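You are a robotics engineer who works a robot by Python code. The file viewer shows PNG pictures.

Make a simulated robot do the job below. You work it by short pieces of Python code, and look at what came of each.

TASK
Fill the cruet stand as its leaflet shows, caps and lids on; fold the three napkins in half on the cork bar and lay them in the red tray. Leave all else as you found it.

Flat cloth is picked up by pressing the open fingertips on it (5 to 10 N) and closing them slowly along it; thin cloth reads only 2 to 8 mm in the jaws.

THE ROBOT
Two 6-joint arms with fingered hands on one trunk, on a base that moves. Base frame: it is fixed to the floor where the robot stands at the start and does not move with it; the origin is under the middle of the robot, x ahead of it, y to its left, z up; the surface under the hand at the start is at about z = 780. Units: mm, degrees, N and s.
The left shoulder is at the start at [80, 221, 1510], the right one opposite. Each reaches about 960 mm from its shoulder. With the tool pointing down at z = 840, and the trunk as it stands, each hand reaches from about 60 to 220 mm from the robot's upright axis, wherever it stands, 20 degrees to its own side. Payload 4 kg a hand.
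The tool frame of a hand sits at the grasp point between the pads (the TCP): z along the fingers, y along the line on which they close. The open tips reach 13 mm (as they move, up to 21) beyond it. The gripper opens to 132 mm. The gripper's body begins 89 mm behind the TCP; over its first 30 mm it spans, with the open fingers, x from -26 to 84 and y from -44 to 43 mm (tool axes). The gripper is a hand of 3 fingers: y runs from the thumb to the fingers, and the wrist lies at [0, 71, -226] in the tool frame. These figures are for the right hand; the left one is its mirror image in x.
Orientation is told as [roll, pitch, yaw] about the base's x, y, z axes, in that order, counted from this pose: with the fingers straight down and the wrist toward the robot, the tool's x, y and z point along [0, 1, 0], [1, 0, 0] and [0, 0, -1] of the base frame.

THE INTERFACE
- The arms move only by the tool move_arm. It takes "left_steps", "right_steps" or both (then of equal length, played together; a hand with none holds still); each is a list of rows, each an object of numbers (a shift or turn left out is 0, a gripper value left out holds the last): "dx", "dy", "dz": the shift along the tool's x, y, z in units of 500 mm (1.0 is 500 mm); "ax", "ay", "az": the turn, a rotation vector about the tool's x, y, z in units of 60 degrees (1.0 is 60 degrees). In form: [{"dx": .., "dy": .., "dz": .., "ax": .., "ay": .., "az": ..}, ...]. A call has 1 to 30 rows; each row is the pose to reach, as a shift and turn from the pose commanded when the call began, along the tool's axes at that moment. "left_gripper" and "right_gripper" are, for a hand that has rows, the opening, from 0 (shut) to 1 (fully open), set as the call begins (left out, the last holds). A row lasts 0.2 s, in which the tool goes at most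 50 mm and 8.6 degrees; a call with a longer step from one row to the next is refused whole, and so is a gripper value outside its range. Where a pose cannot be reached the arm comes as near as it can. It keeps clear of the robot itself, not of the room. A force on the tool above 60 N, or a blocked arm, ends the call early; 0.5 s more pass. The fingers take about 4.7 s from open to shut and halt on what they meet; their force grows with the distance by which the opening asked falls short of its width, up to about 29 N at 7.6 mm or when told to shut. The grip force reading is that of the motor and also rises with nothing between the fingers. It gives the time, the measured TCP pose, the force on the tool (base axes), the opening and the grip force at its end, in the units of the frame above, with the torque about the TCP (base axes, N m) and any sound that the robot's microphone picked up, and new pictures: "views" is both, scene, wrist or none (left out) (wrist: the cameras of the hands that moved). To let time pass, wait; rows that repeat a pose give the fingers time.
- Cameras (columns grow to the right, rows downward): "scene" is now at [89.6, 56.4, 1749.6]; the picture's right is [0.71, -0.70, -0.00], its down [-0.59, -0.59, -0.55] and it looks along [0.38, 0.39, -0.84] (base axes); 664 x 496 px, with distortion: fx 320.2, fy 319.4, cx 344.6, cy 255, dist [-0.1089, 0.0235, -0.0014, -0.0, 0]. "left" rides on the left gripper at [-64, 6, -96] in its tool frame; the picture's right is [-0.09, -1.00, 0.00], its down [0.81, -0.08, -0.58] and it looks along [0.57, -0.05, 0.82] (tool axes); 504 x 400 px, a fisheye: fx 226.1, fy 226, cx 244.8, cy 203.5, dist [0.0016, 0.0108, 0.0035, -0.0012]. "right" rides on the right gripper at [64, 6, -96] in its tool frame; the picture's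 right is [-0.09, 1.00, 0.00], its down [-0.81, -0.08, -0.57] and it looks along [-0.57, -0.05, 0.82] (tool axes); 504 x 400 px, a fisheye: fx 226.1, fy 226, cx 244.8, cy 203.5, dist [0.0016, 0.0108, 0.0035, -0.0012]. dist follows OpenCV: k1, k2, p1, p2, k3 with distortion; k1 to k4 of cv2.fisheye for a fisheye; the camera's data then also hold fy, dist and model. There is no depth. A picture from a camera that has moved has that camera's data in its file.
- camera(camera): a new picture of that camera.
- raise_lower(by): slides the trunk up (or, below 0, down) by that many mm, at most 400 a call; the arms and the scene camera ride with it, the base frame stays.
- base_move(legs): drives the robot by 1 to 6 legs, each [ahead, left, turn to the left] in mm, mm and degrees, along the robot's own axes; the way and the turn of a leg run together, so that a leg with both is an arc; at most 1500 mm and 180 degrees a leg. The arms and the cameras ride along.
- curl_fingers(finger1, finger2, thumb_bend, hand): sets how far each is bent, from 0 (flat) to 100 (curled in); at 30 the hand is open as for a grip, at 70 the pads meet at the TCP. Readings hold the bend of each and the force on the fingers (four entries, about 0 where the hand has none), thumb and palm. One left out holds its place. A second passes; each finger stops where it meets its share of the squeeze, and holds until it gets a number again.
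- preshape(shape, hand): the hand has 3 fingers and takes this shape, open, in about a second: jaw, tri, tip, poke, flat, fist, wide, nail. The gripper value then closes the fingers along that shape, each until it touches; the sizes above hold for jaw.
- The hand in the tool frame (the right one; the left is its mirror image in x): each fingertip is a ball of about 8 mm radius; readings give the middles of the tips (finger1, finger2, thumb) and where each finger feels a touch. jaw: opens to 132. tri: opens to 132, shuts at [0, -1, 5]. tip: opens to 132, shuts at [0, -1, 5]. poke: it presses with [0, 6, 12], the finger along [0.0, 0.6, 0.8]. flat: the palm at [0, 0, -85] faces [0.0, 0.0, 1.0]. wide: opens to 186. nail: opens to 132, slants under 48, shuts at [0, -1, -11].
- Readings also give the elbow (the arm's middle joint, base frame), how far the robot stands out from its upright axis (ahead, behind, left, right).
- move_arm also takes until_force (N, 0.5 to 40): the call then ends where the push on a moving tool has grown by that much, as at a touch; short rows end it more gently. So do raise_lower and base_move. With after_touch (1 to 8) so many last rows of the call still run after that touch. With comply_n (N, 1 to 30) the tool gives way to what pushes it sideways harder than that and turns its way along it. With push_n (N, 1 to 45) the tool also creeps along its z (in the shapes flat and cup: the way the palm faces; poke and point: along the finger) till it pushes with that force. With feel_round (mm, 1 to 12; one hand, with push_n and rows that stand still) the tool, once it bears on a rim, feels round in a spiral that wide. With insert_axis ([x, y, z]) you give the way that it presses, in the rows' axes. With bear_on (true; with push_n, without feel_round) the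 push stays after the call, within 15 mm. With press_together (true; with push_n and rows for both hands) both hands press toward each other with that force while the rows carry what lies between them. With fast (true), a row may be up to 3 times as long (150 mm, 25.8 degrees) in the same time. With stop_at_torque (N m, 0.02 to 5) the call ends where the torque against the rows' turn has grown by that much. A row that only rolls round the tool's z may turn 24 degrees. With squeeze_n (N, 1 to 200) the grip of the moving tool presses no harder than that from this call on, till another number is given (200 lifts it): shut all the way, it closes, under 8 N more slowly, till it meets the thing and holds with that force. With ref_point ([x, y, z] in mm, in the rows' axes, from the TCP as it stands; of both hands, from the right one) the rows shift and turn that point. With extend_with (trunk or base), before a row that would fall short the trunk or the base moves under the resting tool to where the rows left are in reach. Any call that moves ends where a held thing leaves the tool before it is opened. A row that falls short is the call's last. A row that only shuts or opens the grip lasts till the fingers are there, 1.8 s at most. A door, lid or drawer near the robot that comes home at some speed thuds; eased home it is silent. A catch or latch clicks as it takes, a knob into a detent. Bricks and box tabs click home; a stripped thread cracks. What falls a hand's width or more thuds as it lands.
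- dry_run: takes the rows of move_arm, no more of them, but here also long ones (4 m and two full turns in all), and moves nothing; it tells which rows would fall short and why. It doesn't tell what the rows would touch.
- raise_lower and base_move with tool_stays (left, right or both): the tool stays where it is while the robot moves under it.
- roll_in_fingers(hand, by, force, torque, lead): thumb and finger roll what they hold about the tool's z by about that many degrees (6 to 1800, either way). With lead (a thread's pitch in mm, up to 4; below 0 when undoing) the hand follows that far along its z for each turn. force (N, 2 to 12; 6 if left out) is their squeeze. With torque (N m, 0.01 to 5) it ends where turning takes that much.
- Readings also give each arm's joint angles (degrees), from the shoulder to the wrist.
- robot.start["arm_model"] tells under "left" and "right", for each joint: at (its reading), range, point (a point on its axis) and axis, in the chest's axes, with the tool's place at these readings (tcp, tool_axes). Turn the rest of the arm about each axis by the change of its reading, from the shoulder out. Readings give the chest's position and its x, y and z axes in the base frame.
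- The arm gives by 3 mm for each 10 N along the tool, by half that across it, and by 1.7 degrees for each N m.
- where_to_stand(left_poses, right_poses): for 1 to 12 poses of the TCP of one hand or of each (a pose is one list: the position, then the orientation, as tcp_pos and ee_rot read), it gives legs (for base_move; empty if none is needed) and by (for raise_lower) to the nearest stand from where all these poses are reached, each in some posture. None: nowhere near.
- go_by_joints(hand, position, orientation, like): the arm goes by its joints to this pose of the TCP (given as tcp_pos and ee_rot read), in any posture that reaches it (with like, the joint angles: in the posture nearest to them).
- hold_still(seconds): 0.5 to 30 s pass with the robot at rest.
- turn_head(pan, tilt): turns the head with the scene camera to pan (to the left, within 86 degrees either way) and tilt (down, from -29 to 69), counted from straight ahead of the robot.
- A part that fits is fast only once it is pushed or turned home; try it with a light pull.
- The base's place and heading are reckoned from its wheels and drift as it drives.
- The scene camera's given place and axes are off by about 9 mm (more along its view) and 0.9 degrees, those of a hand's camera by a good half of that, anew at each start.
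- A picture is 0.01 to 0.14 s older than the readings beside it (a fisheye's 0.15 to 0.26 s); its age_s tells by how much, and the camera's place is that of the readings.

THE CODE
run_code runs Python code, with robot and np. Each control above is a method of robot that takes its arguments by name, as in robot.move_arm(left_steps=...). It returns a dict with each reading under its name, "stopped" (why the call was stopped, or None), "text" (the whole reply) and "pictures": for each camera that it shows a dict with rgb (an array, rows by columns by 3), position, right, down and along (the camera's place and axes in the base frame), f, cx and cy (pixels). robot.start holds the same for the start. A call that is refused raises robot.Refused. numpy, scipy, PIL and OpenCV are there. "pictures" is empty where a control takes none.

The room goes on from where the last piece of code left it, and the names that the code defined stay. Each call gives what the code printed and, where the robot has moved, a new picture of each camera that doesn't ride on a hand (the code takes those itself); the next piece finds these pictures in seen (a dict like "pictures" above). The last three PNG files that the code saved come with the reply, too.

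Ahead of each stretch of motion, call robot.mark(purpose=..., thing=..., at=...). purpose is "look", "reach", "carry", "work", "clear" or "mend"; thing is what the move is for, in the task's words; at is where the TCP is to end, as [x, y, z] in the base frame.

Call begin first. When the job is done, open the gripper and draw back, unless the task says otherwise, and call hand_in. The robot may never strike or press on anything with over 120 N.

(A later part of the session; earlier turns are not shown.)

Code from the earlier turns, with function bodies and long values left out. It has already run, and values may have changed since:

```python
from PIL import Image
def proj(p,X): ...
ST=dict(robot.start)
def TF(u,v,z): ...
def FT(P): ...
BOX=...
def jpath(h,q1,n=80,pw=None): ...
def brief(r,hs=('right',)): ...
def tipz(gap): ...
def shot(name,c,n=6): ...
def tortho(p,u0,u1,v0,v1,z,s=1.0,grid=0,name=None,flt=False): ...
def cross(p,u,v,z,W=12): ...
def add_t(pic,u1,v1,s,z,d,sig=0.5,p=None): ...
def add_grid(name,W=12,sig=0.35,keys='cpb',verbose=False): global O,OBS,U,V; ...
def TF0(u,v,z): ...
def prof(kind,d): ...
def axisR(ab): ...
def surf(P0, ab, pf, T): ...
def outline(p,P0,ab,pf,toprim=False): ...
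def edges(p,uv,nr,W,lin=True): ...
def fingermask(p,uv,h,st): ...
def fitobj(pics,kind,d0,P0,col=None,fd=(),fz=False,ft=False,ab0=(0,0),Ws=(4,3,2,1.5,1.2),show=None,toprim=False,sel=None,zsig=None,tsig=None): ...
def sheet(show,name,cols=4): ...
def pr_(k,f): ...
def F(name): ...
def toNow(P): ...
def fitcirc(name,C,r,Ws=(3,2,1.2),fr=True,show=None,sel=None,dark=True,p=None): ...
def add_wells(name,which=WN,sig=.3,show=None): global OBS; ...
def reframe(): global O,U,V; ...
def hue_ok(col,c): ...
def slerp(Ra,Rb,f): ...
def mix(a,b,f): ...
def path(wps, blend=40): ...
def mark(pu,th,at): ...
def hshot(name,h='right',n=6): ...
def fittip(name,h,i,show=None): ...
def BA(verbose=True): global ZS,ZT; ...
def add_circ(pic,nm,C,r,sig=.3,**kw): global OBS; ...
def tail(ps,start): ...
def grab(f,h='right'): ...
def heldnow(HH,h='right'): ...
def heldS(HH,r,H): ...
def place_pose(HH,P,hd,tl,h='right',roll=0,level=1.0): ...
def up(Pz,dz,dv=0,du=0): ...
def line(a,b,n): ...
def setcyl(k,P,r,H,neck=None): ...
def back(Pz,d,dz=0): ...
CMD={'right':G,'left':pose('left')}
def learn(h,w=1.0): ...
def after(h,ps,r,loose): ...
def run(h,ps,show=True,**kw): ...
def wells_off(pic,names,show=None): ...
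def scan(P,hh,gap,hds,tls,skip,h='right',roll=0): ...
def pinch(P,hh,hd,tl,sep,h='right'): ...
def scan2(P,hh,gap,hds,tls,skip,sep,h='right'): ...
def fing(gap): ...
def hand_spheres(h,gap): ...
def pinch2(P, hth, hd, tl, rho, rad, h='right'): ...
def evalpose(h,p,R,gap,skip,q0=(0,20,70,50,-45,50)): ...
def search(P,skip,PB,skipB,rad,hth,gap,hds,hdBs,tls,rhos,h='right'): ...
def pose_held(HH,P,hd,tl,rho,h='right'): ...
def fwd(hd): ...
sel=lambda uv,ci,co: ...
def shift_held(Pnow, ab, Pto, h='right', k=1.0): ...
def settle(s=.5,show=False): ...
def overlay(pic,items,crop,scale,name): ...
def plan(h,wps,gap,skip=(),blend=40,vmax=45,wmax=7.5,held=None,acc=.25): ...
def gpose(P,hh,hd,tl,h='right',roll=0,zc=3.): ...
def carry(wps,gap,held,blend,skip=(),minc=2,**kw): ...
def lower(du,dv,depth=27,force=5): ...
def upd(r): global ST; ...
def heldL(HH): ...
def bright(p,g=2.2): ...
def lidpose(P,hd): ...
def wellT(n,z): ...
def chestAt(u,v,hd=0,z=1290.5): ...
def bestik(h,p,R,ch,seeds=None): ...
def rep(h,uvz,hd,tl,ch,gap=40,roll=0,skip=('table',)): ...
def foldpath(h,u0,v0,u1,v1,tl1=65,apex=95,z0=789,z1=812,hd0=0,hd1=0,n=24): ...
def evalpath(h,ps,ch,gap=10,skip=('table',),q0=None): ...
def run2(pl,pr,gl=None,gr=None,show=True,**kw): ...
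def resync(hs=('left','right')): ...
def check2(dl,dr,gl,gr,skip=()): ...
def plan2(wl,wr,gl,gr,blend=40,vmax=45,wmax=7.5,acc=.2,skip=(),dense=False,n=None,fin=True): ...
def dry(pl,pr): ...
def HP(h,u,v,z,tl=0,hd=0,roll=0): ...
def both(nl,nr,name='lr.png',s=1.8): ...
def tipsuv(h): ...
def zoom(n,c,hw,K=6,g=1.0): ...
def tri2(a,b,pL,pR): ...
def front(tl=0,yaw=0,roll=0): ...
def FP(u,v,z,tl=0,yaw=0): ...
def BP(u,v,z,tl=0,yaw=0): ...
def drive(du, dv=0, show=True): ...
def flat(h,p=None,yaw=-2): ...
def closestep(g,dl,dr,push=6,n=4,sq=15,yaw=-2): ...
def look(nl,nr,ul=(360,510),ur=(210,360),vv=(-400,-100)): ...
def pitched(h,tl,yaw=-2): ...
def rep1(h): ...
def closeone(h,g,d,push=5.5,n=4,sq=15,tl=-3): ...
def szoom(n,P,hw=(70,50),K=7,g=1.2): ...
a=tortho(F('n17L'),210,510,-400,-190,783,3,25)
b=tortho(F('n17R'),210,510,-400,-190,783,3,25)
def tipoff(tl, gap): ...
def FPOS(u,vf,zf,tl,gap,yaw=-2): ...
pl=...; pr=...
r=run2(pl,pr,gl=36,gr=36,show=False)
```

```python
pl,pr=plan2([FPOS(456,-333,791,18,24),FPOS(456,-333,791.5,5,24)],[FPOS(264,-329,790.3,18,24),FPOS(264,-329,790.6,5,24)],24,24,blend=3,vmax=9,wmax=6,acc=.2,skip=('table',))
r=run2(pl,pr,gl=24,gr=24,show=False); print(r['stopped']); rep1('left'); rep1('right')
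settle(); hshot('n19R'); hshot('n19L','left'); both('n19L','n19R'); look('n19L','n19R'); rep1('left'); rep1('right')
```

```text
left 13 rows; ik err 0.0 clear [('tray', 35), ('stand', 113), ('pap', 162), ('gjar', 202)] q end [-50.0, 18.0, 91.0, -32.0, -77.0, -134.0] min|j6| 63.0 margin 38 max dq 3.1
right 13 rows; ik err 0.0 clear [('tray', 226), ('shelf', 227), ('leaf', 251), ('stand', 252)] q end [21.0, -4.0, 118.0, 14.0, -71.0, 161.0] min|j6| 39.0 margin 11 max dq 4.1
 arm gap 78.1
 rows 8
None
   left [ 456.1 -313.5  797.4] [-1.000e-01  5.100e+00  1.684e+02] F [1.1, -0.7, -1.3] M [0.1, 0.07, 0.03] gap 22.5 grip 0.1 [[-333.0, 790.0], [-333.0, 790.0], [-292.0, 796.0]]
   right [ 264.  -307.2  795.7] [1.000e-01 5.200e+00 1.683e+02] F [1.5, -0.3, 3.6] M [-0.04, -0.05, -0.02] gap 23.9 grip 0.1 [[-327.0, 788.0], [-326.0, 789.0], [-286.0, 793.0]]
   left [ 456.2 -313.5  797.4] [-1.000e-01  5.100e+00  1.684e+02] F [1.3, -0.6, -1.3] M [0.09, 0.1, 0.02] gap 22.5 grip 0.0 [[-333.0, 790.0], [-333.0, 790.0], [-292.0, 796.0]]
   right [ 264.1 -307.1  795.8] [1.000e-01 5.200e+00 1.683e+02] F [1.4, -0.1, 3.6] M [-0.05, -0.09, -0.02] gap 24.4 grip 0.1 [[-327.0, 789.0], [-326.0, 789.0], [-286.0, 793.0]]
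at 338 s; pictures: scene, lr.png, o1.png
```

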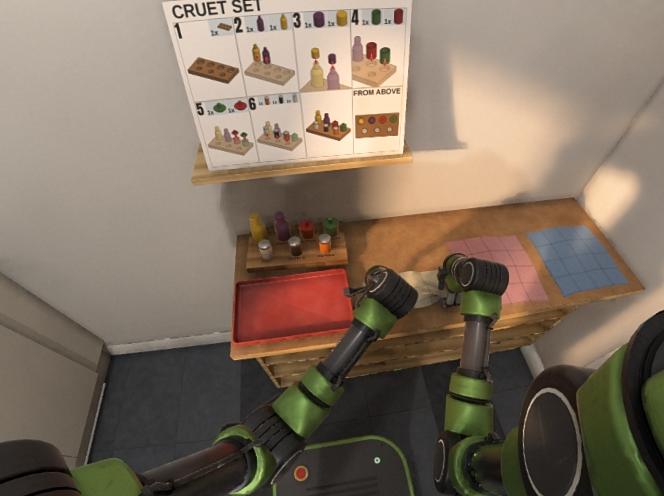

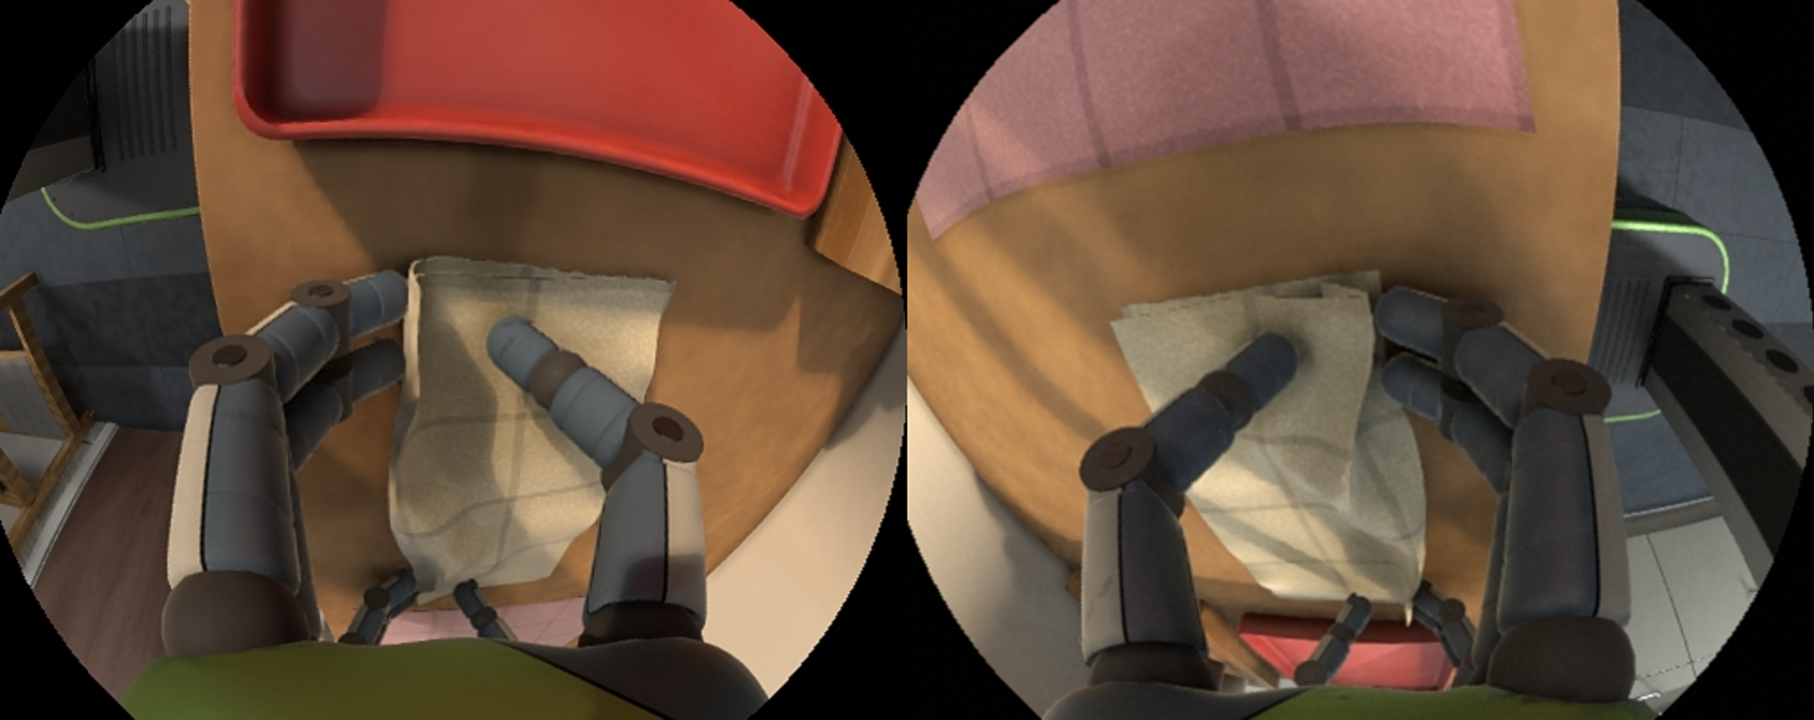

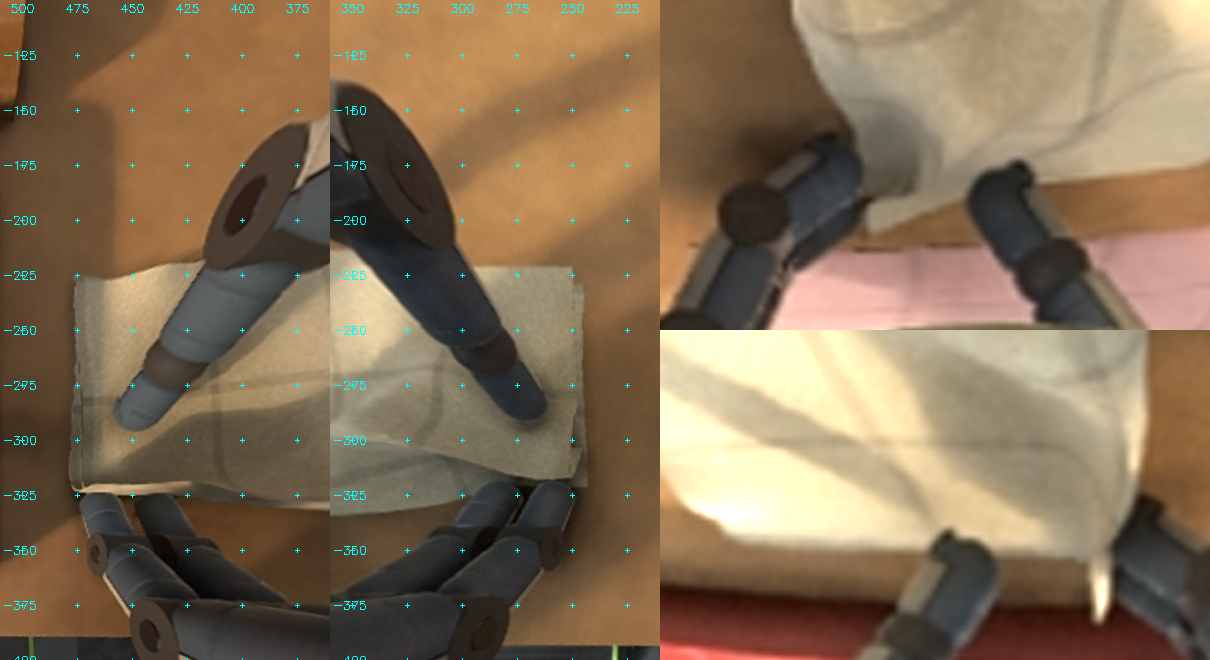

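```python
mark('work','cream napkin',TF(264,-299,795))
a,b=CMD['left'],CMD['right']; print(FT(a[0]),FT(b[0]))
fr=[.3,.5,.68,.84,.95,1,1,1,1]
bq=FT(b[0])
r=run2([up(a,.5*f,-7*f) for f in fr],[BP(264,bq[1]+8*f,bq[2]-1.2*min(1,2*f),5-2*min(1,2*f),-2) for f in fr],gl=0,gr=0,squeeze_n=7,show=False); print(r['stopped'])
settle(); hshot('n20R'); hshot('n20L','left'); both('n20L','n20R'); look('n20L','n20R'); rep1('left'); rep1('right')
```

```text
[ 456.  -313.5  798.2] [ 264.  -309.5  797.3]
None
   left [ 456.1 -320.4  798.3] [-1.000e-01  5.100e+00  1.683e+02] F [1.0, -0.4, -0.9] M [0.04, 0.08, -0.01] gap 0.0 grip 6.8 [[-324.0, 791.0], [-325.0, 792.0], [-312.0, 794.0]]
   right [ 264.  -300.9  796.7] [  0.    3.  168.1] F [-4.1, 0.8, 9.5] M [0.05, 0.03, -0.01] gap 0.0 grip 7.3 [[-315.0, 790.0], [-309.0, 790.0], [-296.0, 792.0]]
at 341 s; pictures: scene, lr.png, o1.png
```

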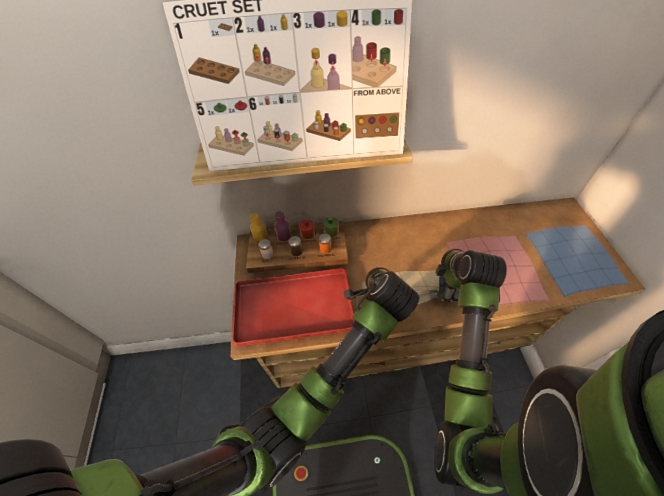

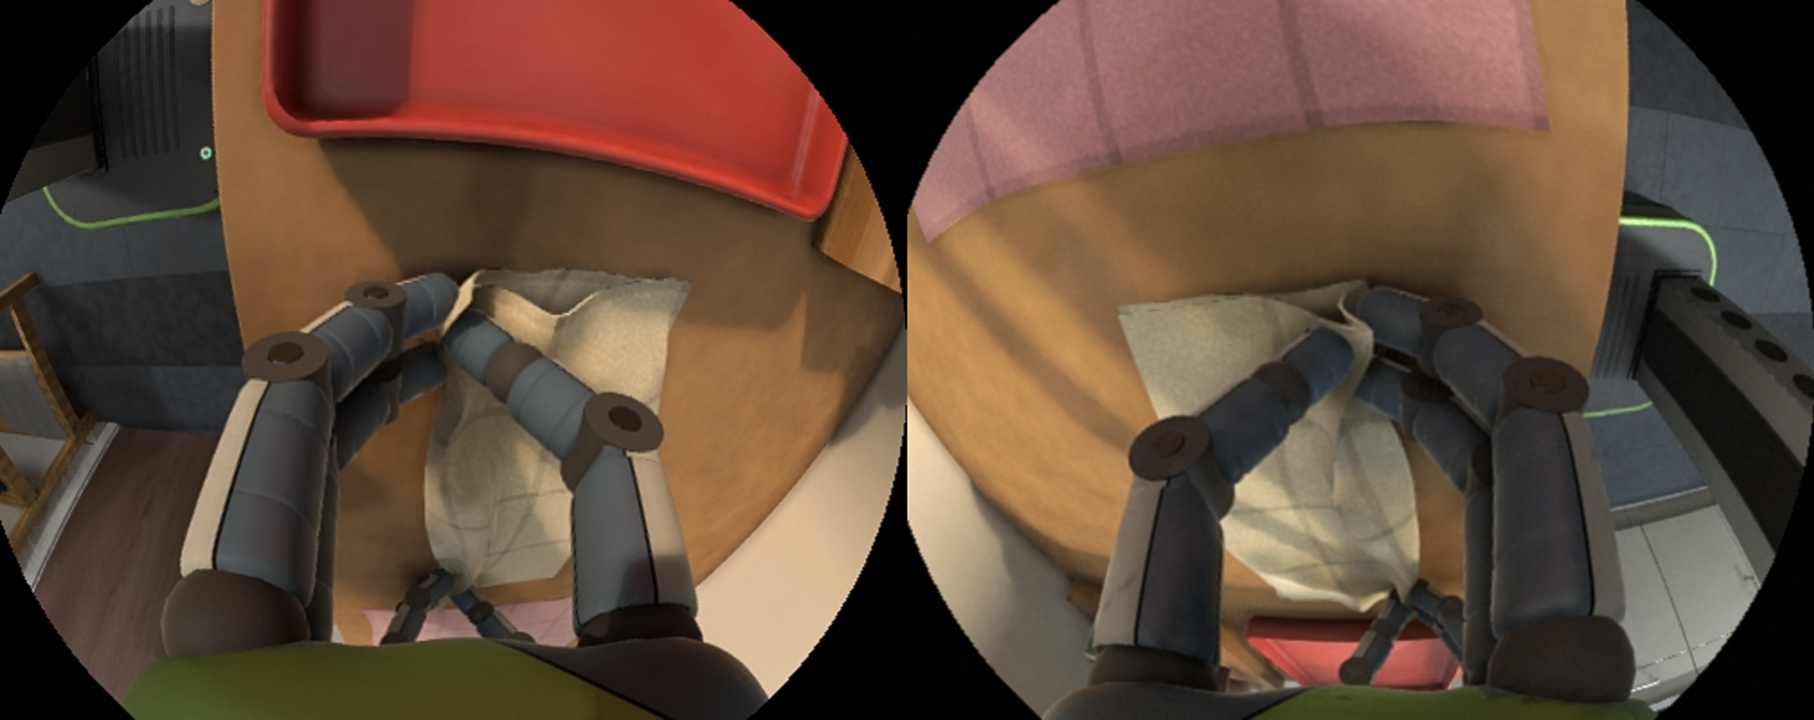

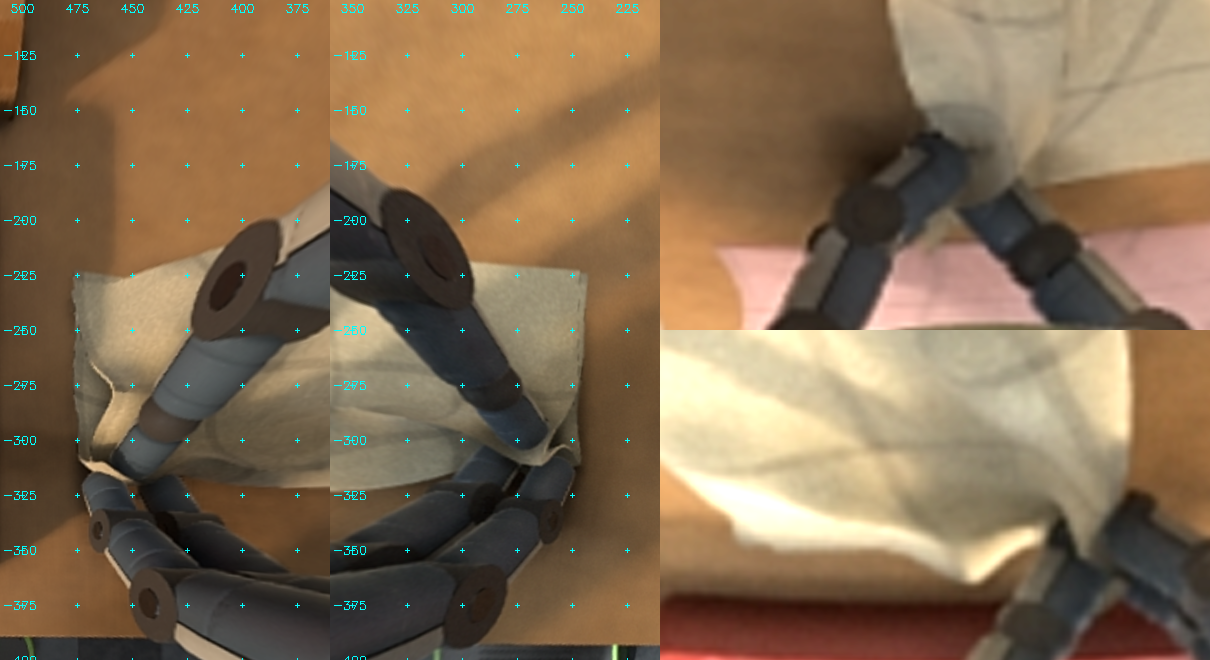

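```python
resync()
mark('carry','cream napkin',TF(572,-300,815))
pl,pr=plan2([BP(456,-316,820,6,-2),BP(456.5,-285,860,12,-2)],[BP(264,-298,815,5,-2),BP(262,-275,848,12,-2)],5,5,blend=20,vmax=12,acc=.3,skip=('table',))
r=run2(pl,pr,show=False); print(ST['clock'],r['stopped']); settle(); rep1('left'); rep1('right')
hshot('n21R'); hshot('n21L','left'); both('n21L','n21R'); shot('S3e','scene',8)
Image.fromarray(szoom('S3e',TF(360,-270,820))).save('z1.png')
Image.fromarray(np.hstack([zoom('n21L',(265,165),(65,55),7,1.3),zoom('n21R',(240,165),(65,55),7,1.3)])).save('z2.png')
```

```text
left 10 rows; ik err 0.0 clear [('tray', 37), ('stand', 121), ('pap', 156), ('shelf', 169)] q end [-50.0, 20.0, 96.0, -36.0, -78.0, -137.0] min|j6| 78.0 margin 35 max dq 0.9
right 10 rows; ik err 0.0 clear [('shelf', 186), ('leaf', 211), ('tray', 228), ('wall', 231)] q end [21.0, -0.0, 121.0, 16.0, -71.0, 163.0] min|j6| 71.0 margin 9 max dq 0.9
 arm gap 76.4
 rows 10
342.9 None
   left [ 456.2 -285.   859.7] [-1.000e-01  1.180e+01  1.683e+02] F [0.7, -2.0, -1.3] M [0.2, 0.0, 0.07] gap 0.0 grip 6.8 [[-288.0, 852.0], [-289.0, 852.0], [-277.0, 857.0]]
   right [ 262.  -274.2  844.6] [-1.000e-01  1.210e+01  1.686e+02] F [0.0, 0.0, -0.2] M [0.07, -0.03, 0.0] gap 0.0 grip 7.0 [[-283.0, 838.0], [-281.0, 837.0], [-270.0, 841.0]]
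at 344 s; pictures: scene, lr.png, z1.png, z2.png
```

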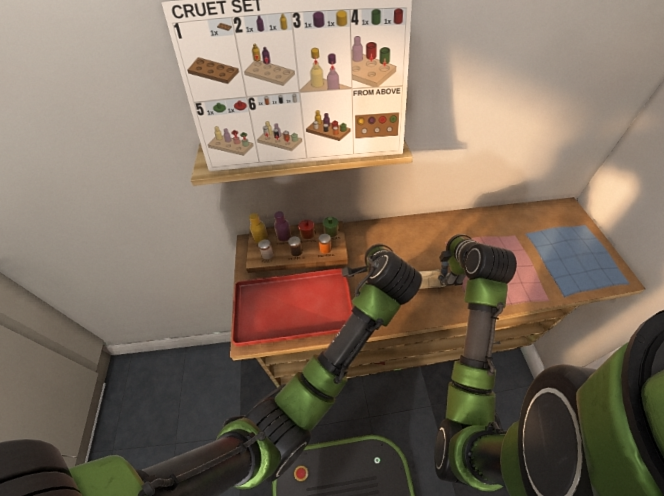

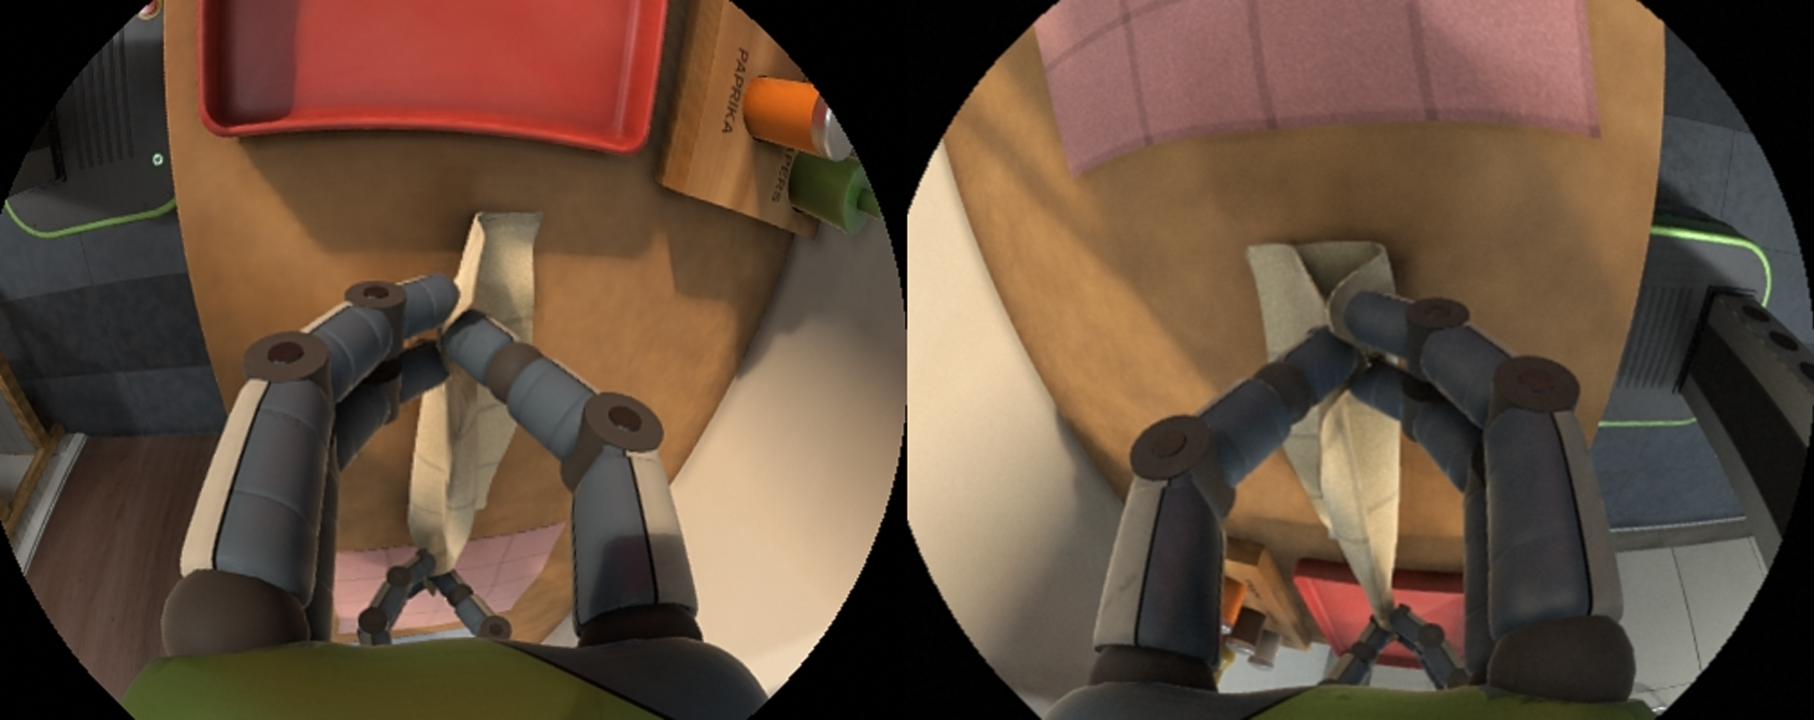

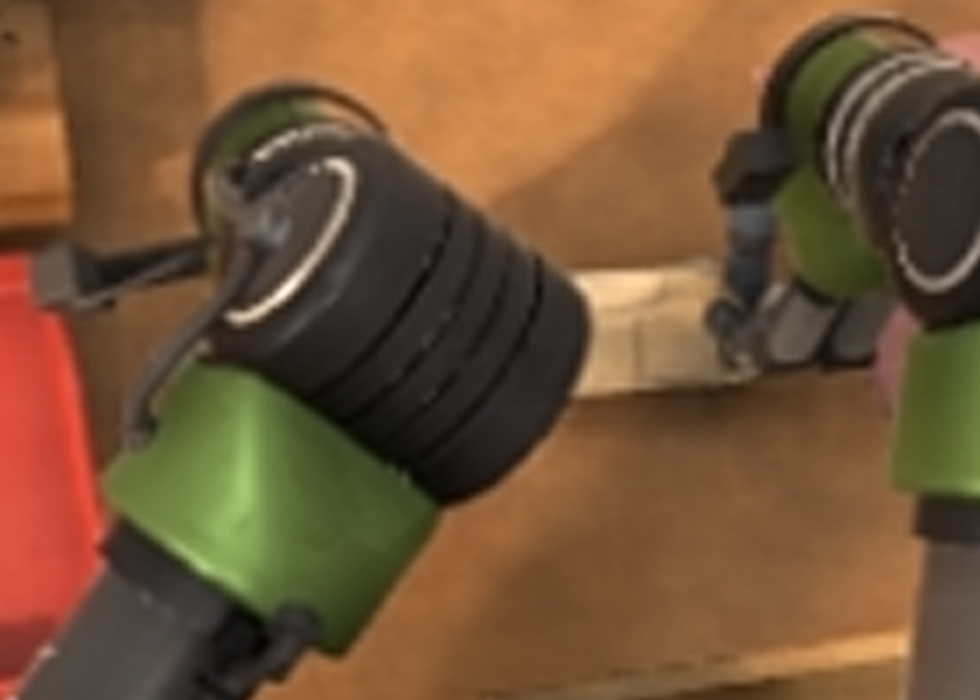

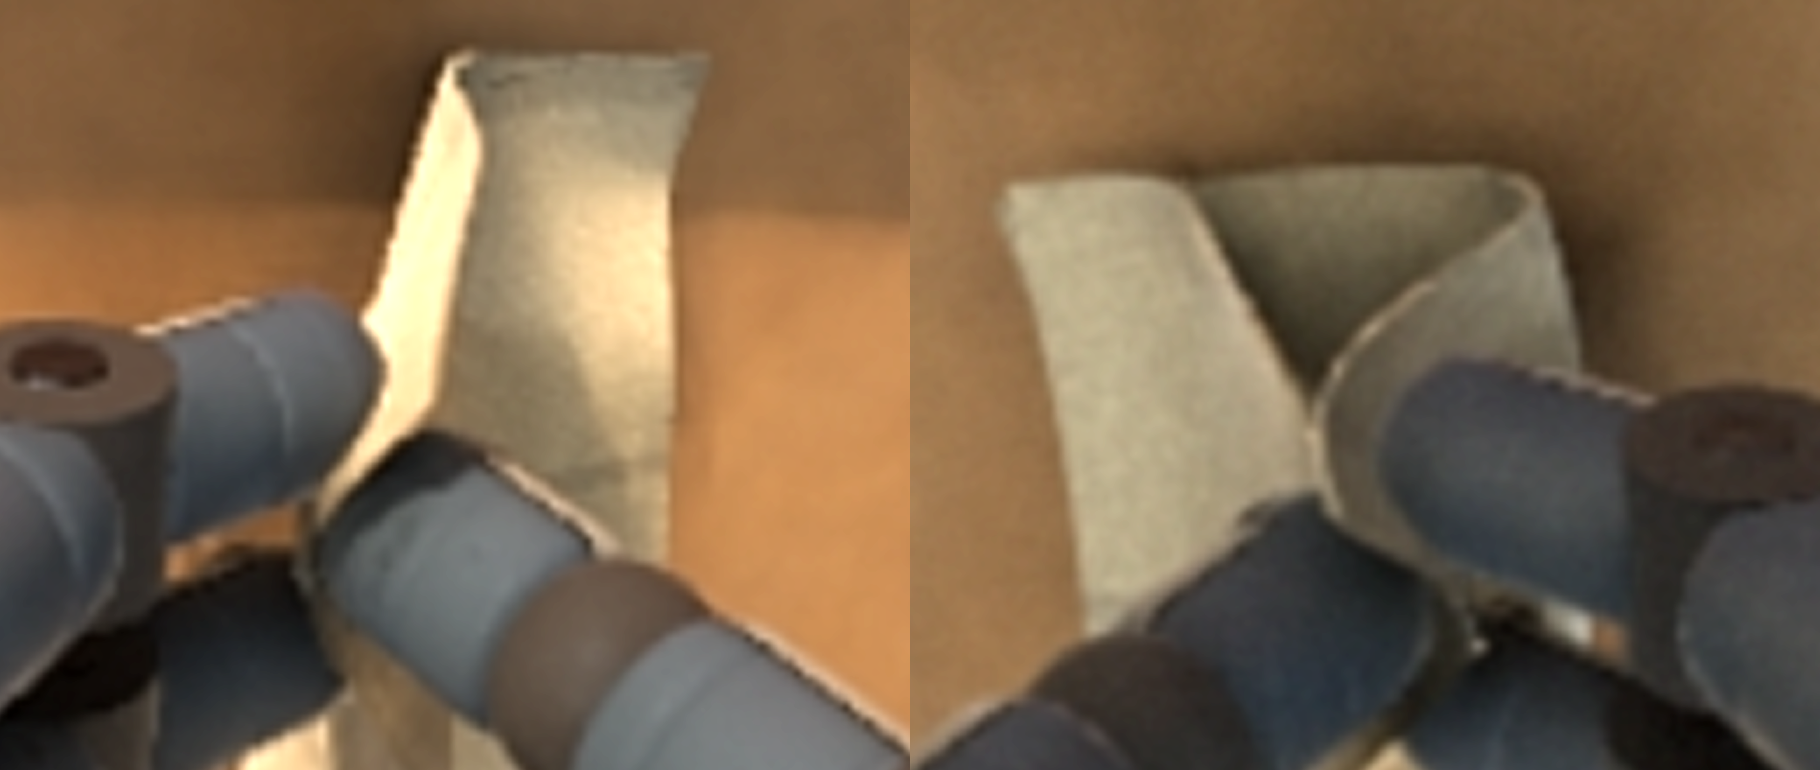

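```python
pl,pr=plan2([BP(456.5,-258,905,16,-2),BP(456.5,-250,950,22,-2)],[BP(262,-255,895,16,-2),BP(262,-250,950,22,-2)],5,5,blend=30,vmax=20,acc=.25,skip=('table',))
dry(pl,pr)
r=run2(pl,pr,show=False); print(ST['clock'],r['stopped']); settle(); rep1('left'); rep1('right')
hshot('n22R'); hshot('n22L','left'); both('n22L','n22R'); shot('S3f','scene',8)
Image.fromarray(szoom('S3f',TF(360,-250,880))).save('z1.png')
```

```text
left 13 rows; ik err 0.0 clear [('tray', 55), ('shelf', 115), ('stand', 123), ('leaf', 131)] q end [-49.0, 24.0, 102.0, -42.0, -78.0, -142.0] min|j6| 78.0 margin 30 max dq 0.7
right 13 rows; ik err 0.0 clear [('shelf', 140), ('leaf', 167), ('wall', 215), ('tray', 235)] q end [21.0, 5.0, 130.0, 17.0, -75.0, 166.0] min|j6| 70.0 margin 6 max dq 0.9
 arm gap 80.5
 rows 9
every row is in reach
left fingertips at the last pose, as now bent (base frame): [[524.0, 385.0, 942.0], [519.0, 362.0, 943.0], [532.0, 371.0, 948.0]]
right fingertips at the last pose, as now bent (base frame): [[481.0, 171.0, 940.0], [487.0, 194.0, 939.0], [496.0, 180.0, 945.0]]
346.3 None
   left [ 456.9 -250.2  949.5] [  0.3  22.1 168.3] F [1.1, -2.1, -1.5] M [0.24, -0.02, 0.15] gap 0.0 grip 6.8 [[-252.0, 941.0], [-253.0, 942.0], [-242.0, 948.0]]
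   right [ 262.6 -249.5  947.8] [  0.   22.2 168.6] F [0.0, -1.2, -0.1] M [0.17, -0.04, 0.07] gap 0.0 grip 6.3 [[-257.0, 940.0], [-255.0, 939.0], [-245.0, 945.0]]
at 347 s; pictures: scene, lr.png, z1.png
```

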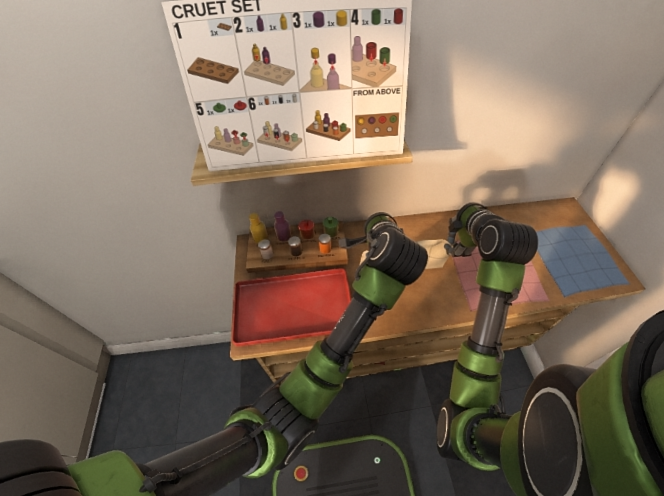

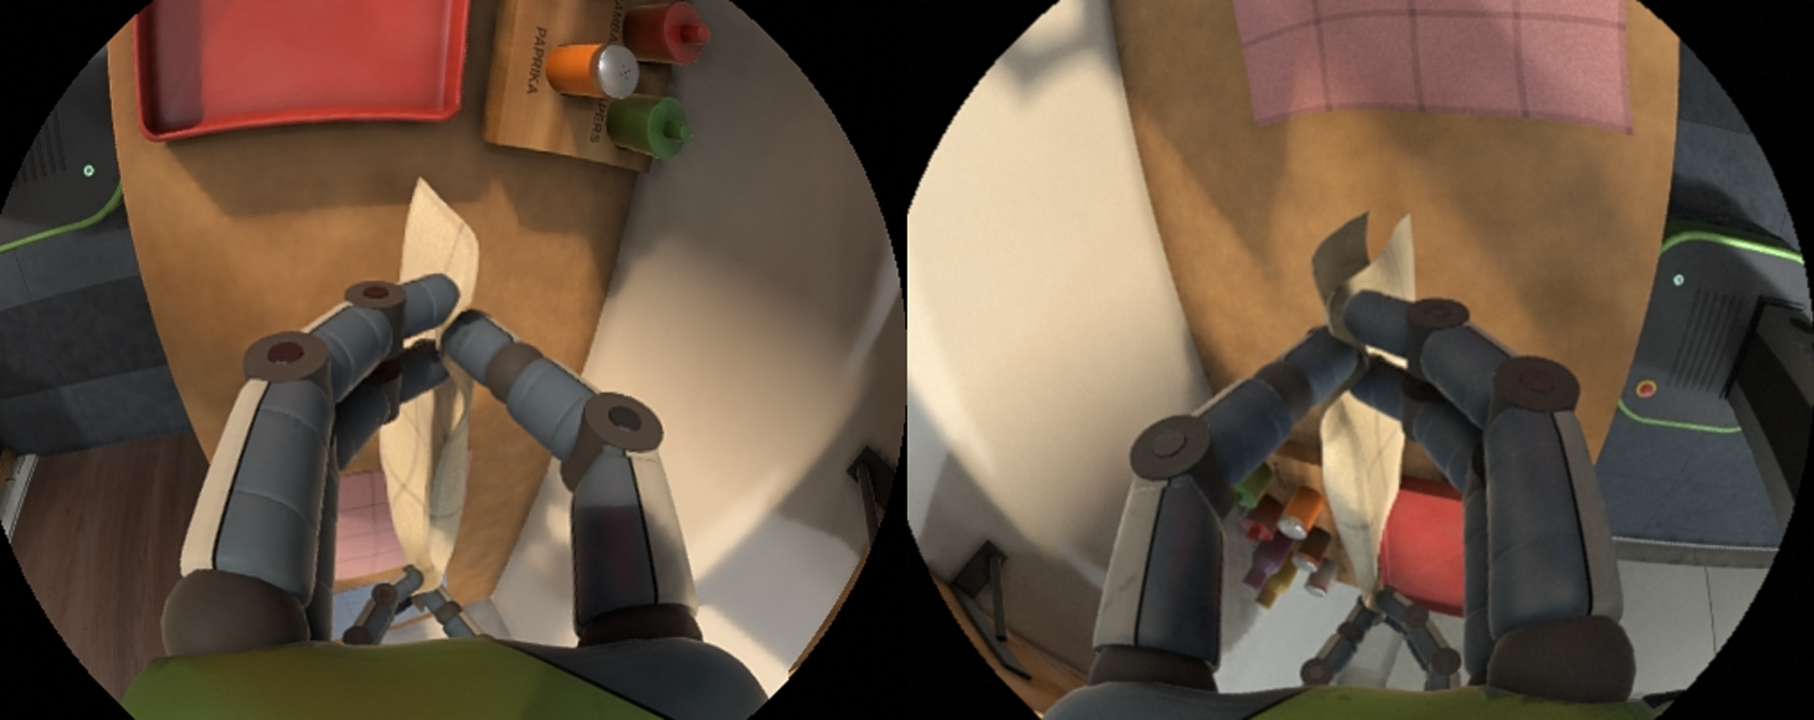

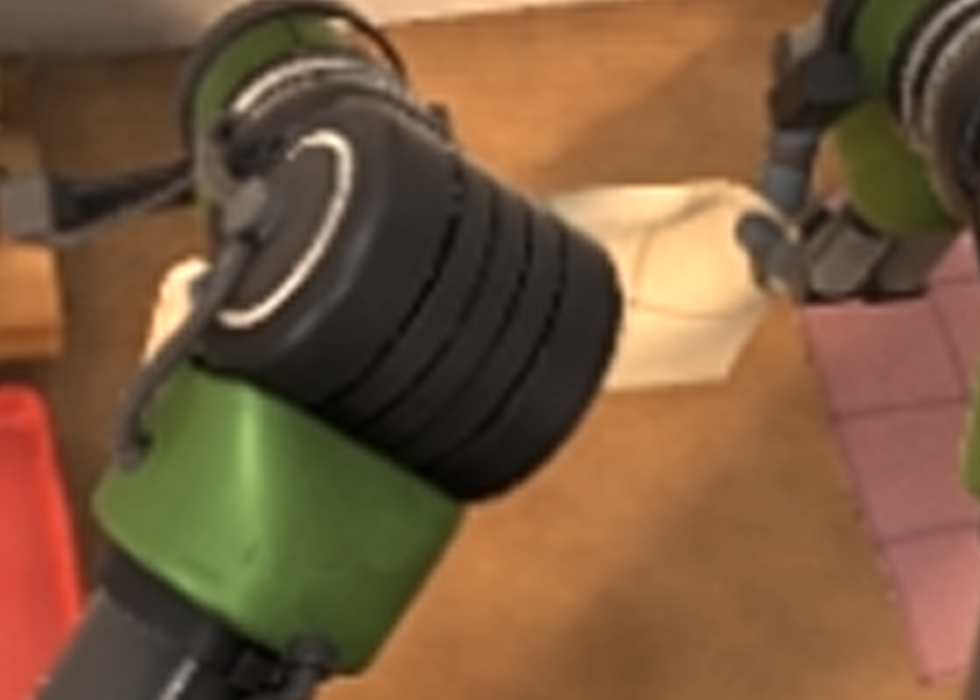

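```python
c=proj(F('S3f'),TF(360,-250,880)[None])[0]
X=tri2(c+[725/7-70,380/7-50],(279.4,118.5),F('S3f'),F('n22R')); print('under corner',X)
drive(311)
shot('S4a','scene',8); hshot('n23R'); hshot('n23L','left'); both('n23L','n23R')
a=tortho(F('n23L'),490,860,-400,-150,810,2.4,25); b=tortho(F('n23R'),490,860,-400,-150,810,2.4,25)
a2=tortho(F('n23L'),490,860,-400,-150,783,2.4,25); b2=tortho(F('n23R'),490,860,-400,-150,783,2.4,25)
Image.fromarray(np.vstack([np.hstack([a,b]),np.hstack([a2,b2])])).save('o1.png')
```

```text
under corner (array([ 251.8, -241.5,  822.9]), 0.0)
None base [ 925.1 -800.7    0. ] -0.6126140404814837
t=350.1 stopped=None
 left: uvz [ 772.3 -250.7  949.5] rot [0.3, 22.1, 168.0] F [1.1, -1.3, -1.0] M [0.14, 0.03, 0.06] gap 0.0 grip 7.1 tips [[-11.9, 4.7, 7.1], [11.8, 5.2, 6.3], [-0.3, -7.4, 4.4]] ff [0.1, 0.0, 0.1, 0.0, 0.1, 0.1] q [-49.4, 23.7, 0.0, 102.3, -41.6, -77.7, -142.2]
 right: uvz [ 577.6 -251.   948.4] rot [0.0, 22.2, 168.2] F [-0.6, -0.3, 0.2] M [0.07, -0.11, 0.05] gap 0.0 grip 7.2 tips [[10.6, 9.8, 4.6], [-11.9, 8.8, 6.0], [0.0, -3.3, 4.3]] ff [0.0, 0.0, 0.0, 0.1, 0.0, 0.0] q [21.2, 4.5, 0.0, 129.8, 18.0, -74.2, 165.5] 
 []
at 350 s; pictures: scene, lr.png, o1.png
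```

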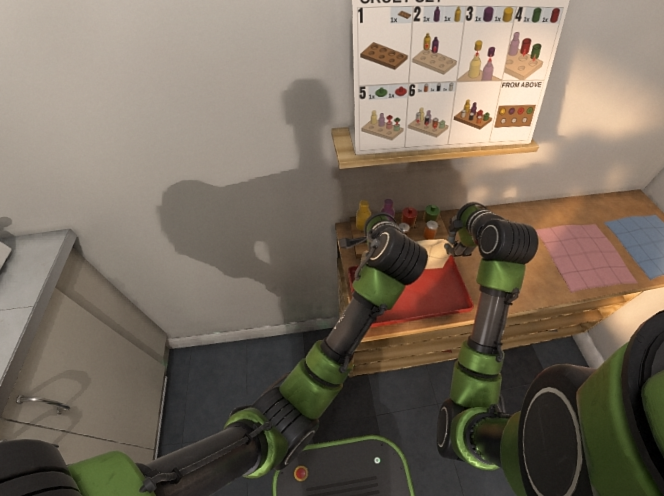

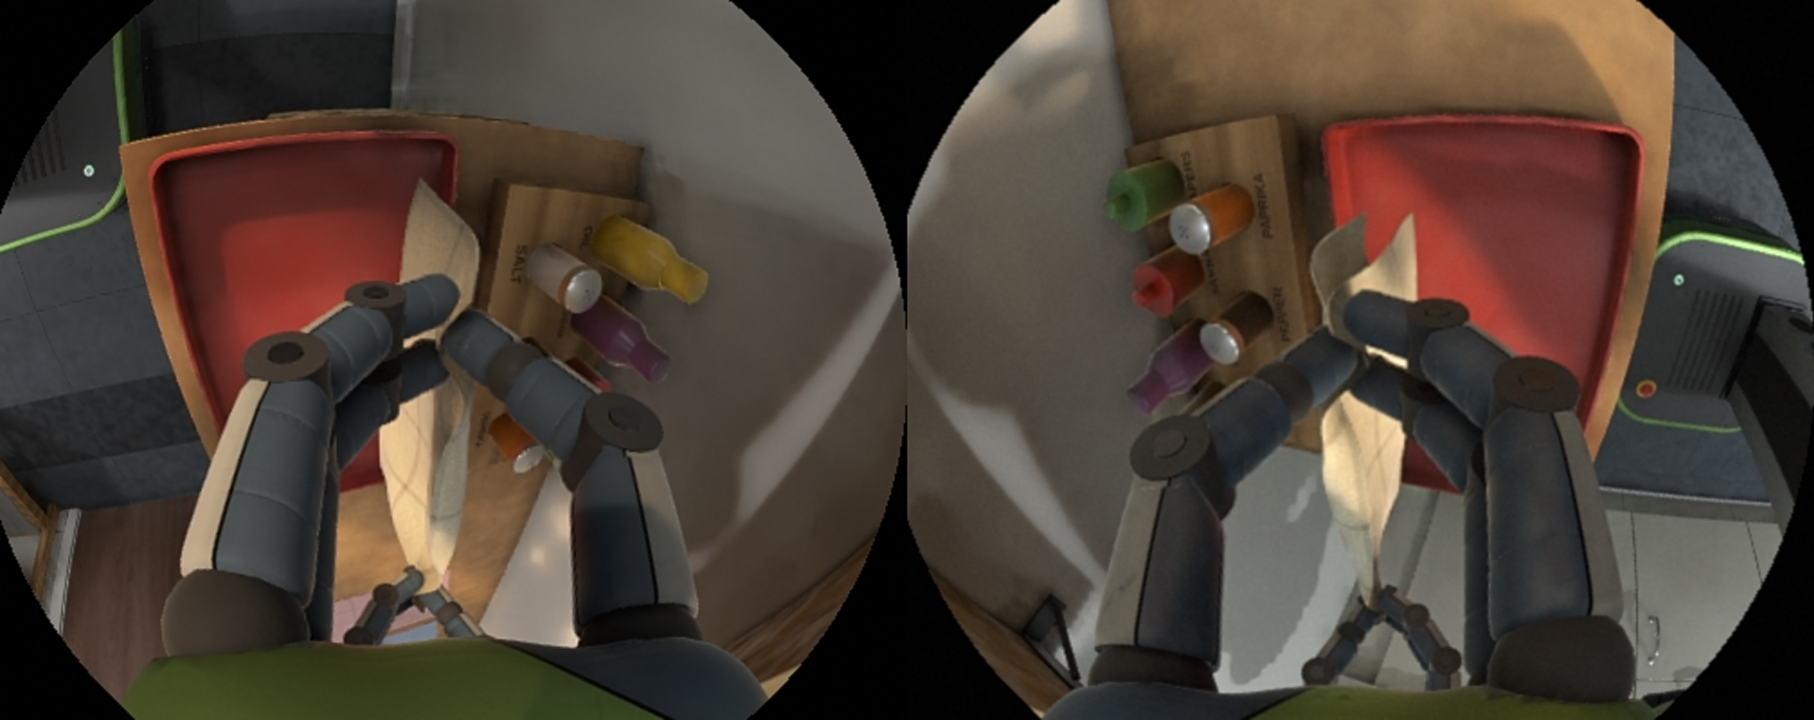

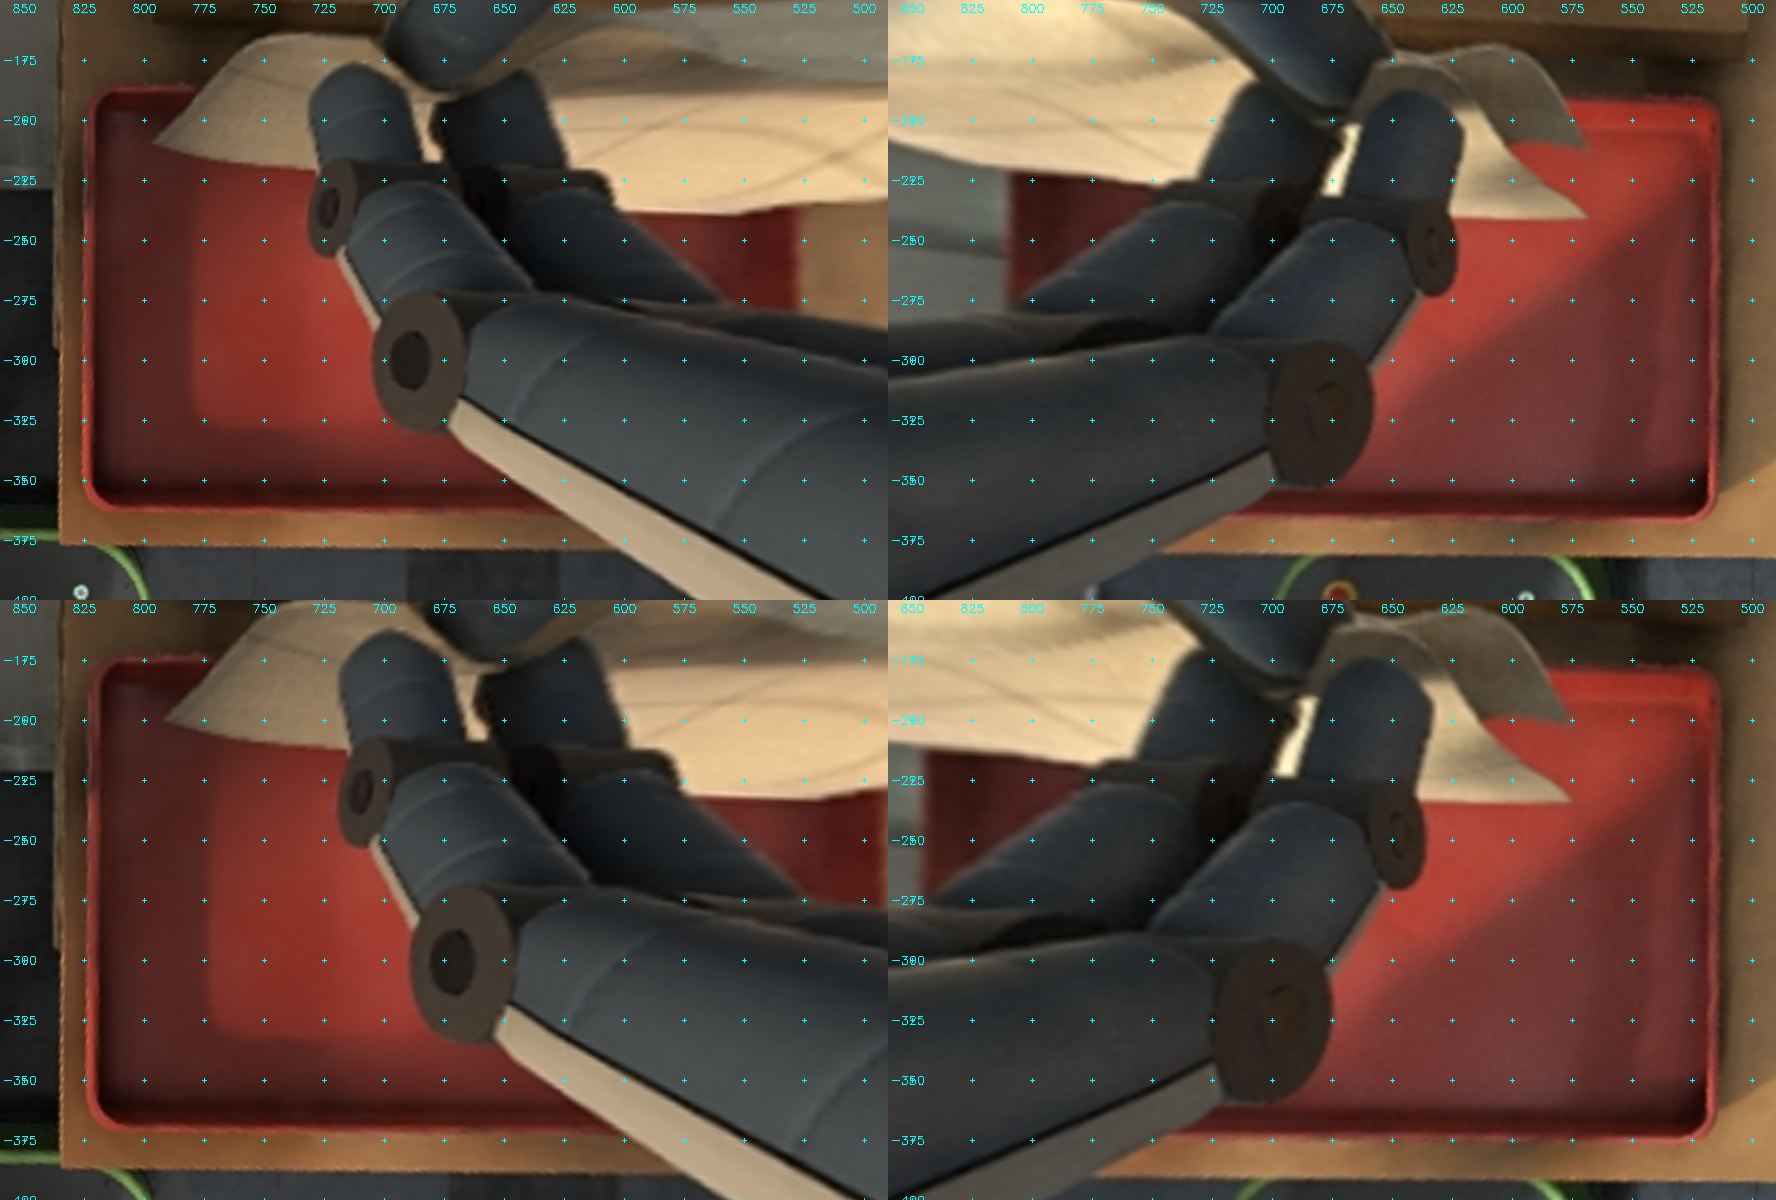

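```python
BOX.pop('tray',None)
BOX['trN']=[514,825,-367,-360,779,810]; BOX['trF']=[514,825,-193,-186,779,810]; BOX['trL']=[819,825,-367,-186,779,810]; BOX['trR']=[514,520,-367,-186,779,810]
mark('carry','cream napkin',TF(568,-295,816))
pl,pr=plan2([BP(764,-243,915,22,-2),BP(763.5,-250,880,22,-2)],[BP(569.5,-236,908,22,-2),BP(569,-243,868,22,-2)],5,5,blend=20,vmax=13,acc=.25)
r=run2(pl,pr,show=False); print(ST['clock'],r['stopped']); settle(); rep1('left'); rep1('right')
hshot('n24R'); hshot('n24L','left'); both('n24L','n24R')
def ends(nl,nr,z=784,ul=(720,840),ur=(505,625),vv=(-375,-175)):
    Image.fromarray(np.clip(np.hstack([tortho(F(nl),*ul,*vv,z,4,25),tortho(F(nr),*ur,*vv,z,4,25)])*1.35,0,255).astype(np.uint8)).save('o1.png')
ends('n24L','n24R')
```

```text
left 11 rows; ik err 0.0 clear [('trL', 67), ('trF', 75), ('table', 84), ('trN', 95)] q end [-50.0, 21.0, 94.0, -44.0, -71.0, -134.0] min|j6| 71.0 margin 30 max dq 1.1
right 11 rows; ik err 0.0 clear [('trR', 54), ('trF', 61), ('table', 72), ('stand', 86)] q end [22.0, -1.0, 120.0, 21.0, -61.0, 160.0] min|j6| 61.0 margin 6 max dq 1.4
 arm gap 81.2
 rows 10
352.3 None
   left [ 763.8 -250.2  880.4] [  0.2  22.  168.4] F [1.2, -1.7, -0.6] M [0.19, 0.07, 0.11] gap 0.0 grip 6.9 [[-252.0, 872.0], [-253.0, 873.0], [-242.0, 879.0]]
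   right [ 569.5 -243.2  868.2] [  0.   22.2 168.2] F [0.9, -1.0, -0.2] M [0.16, 0.05, 0.09] gap 0.0 grip 6.9 [[-251.0, 860.0], [-249.0, 859.0], [-238.0, 866.0]]
at 353 s; pictures: scene, lr.png, o1.png
```

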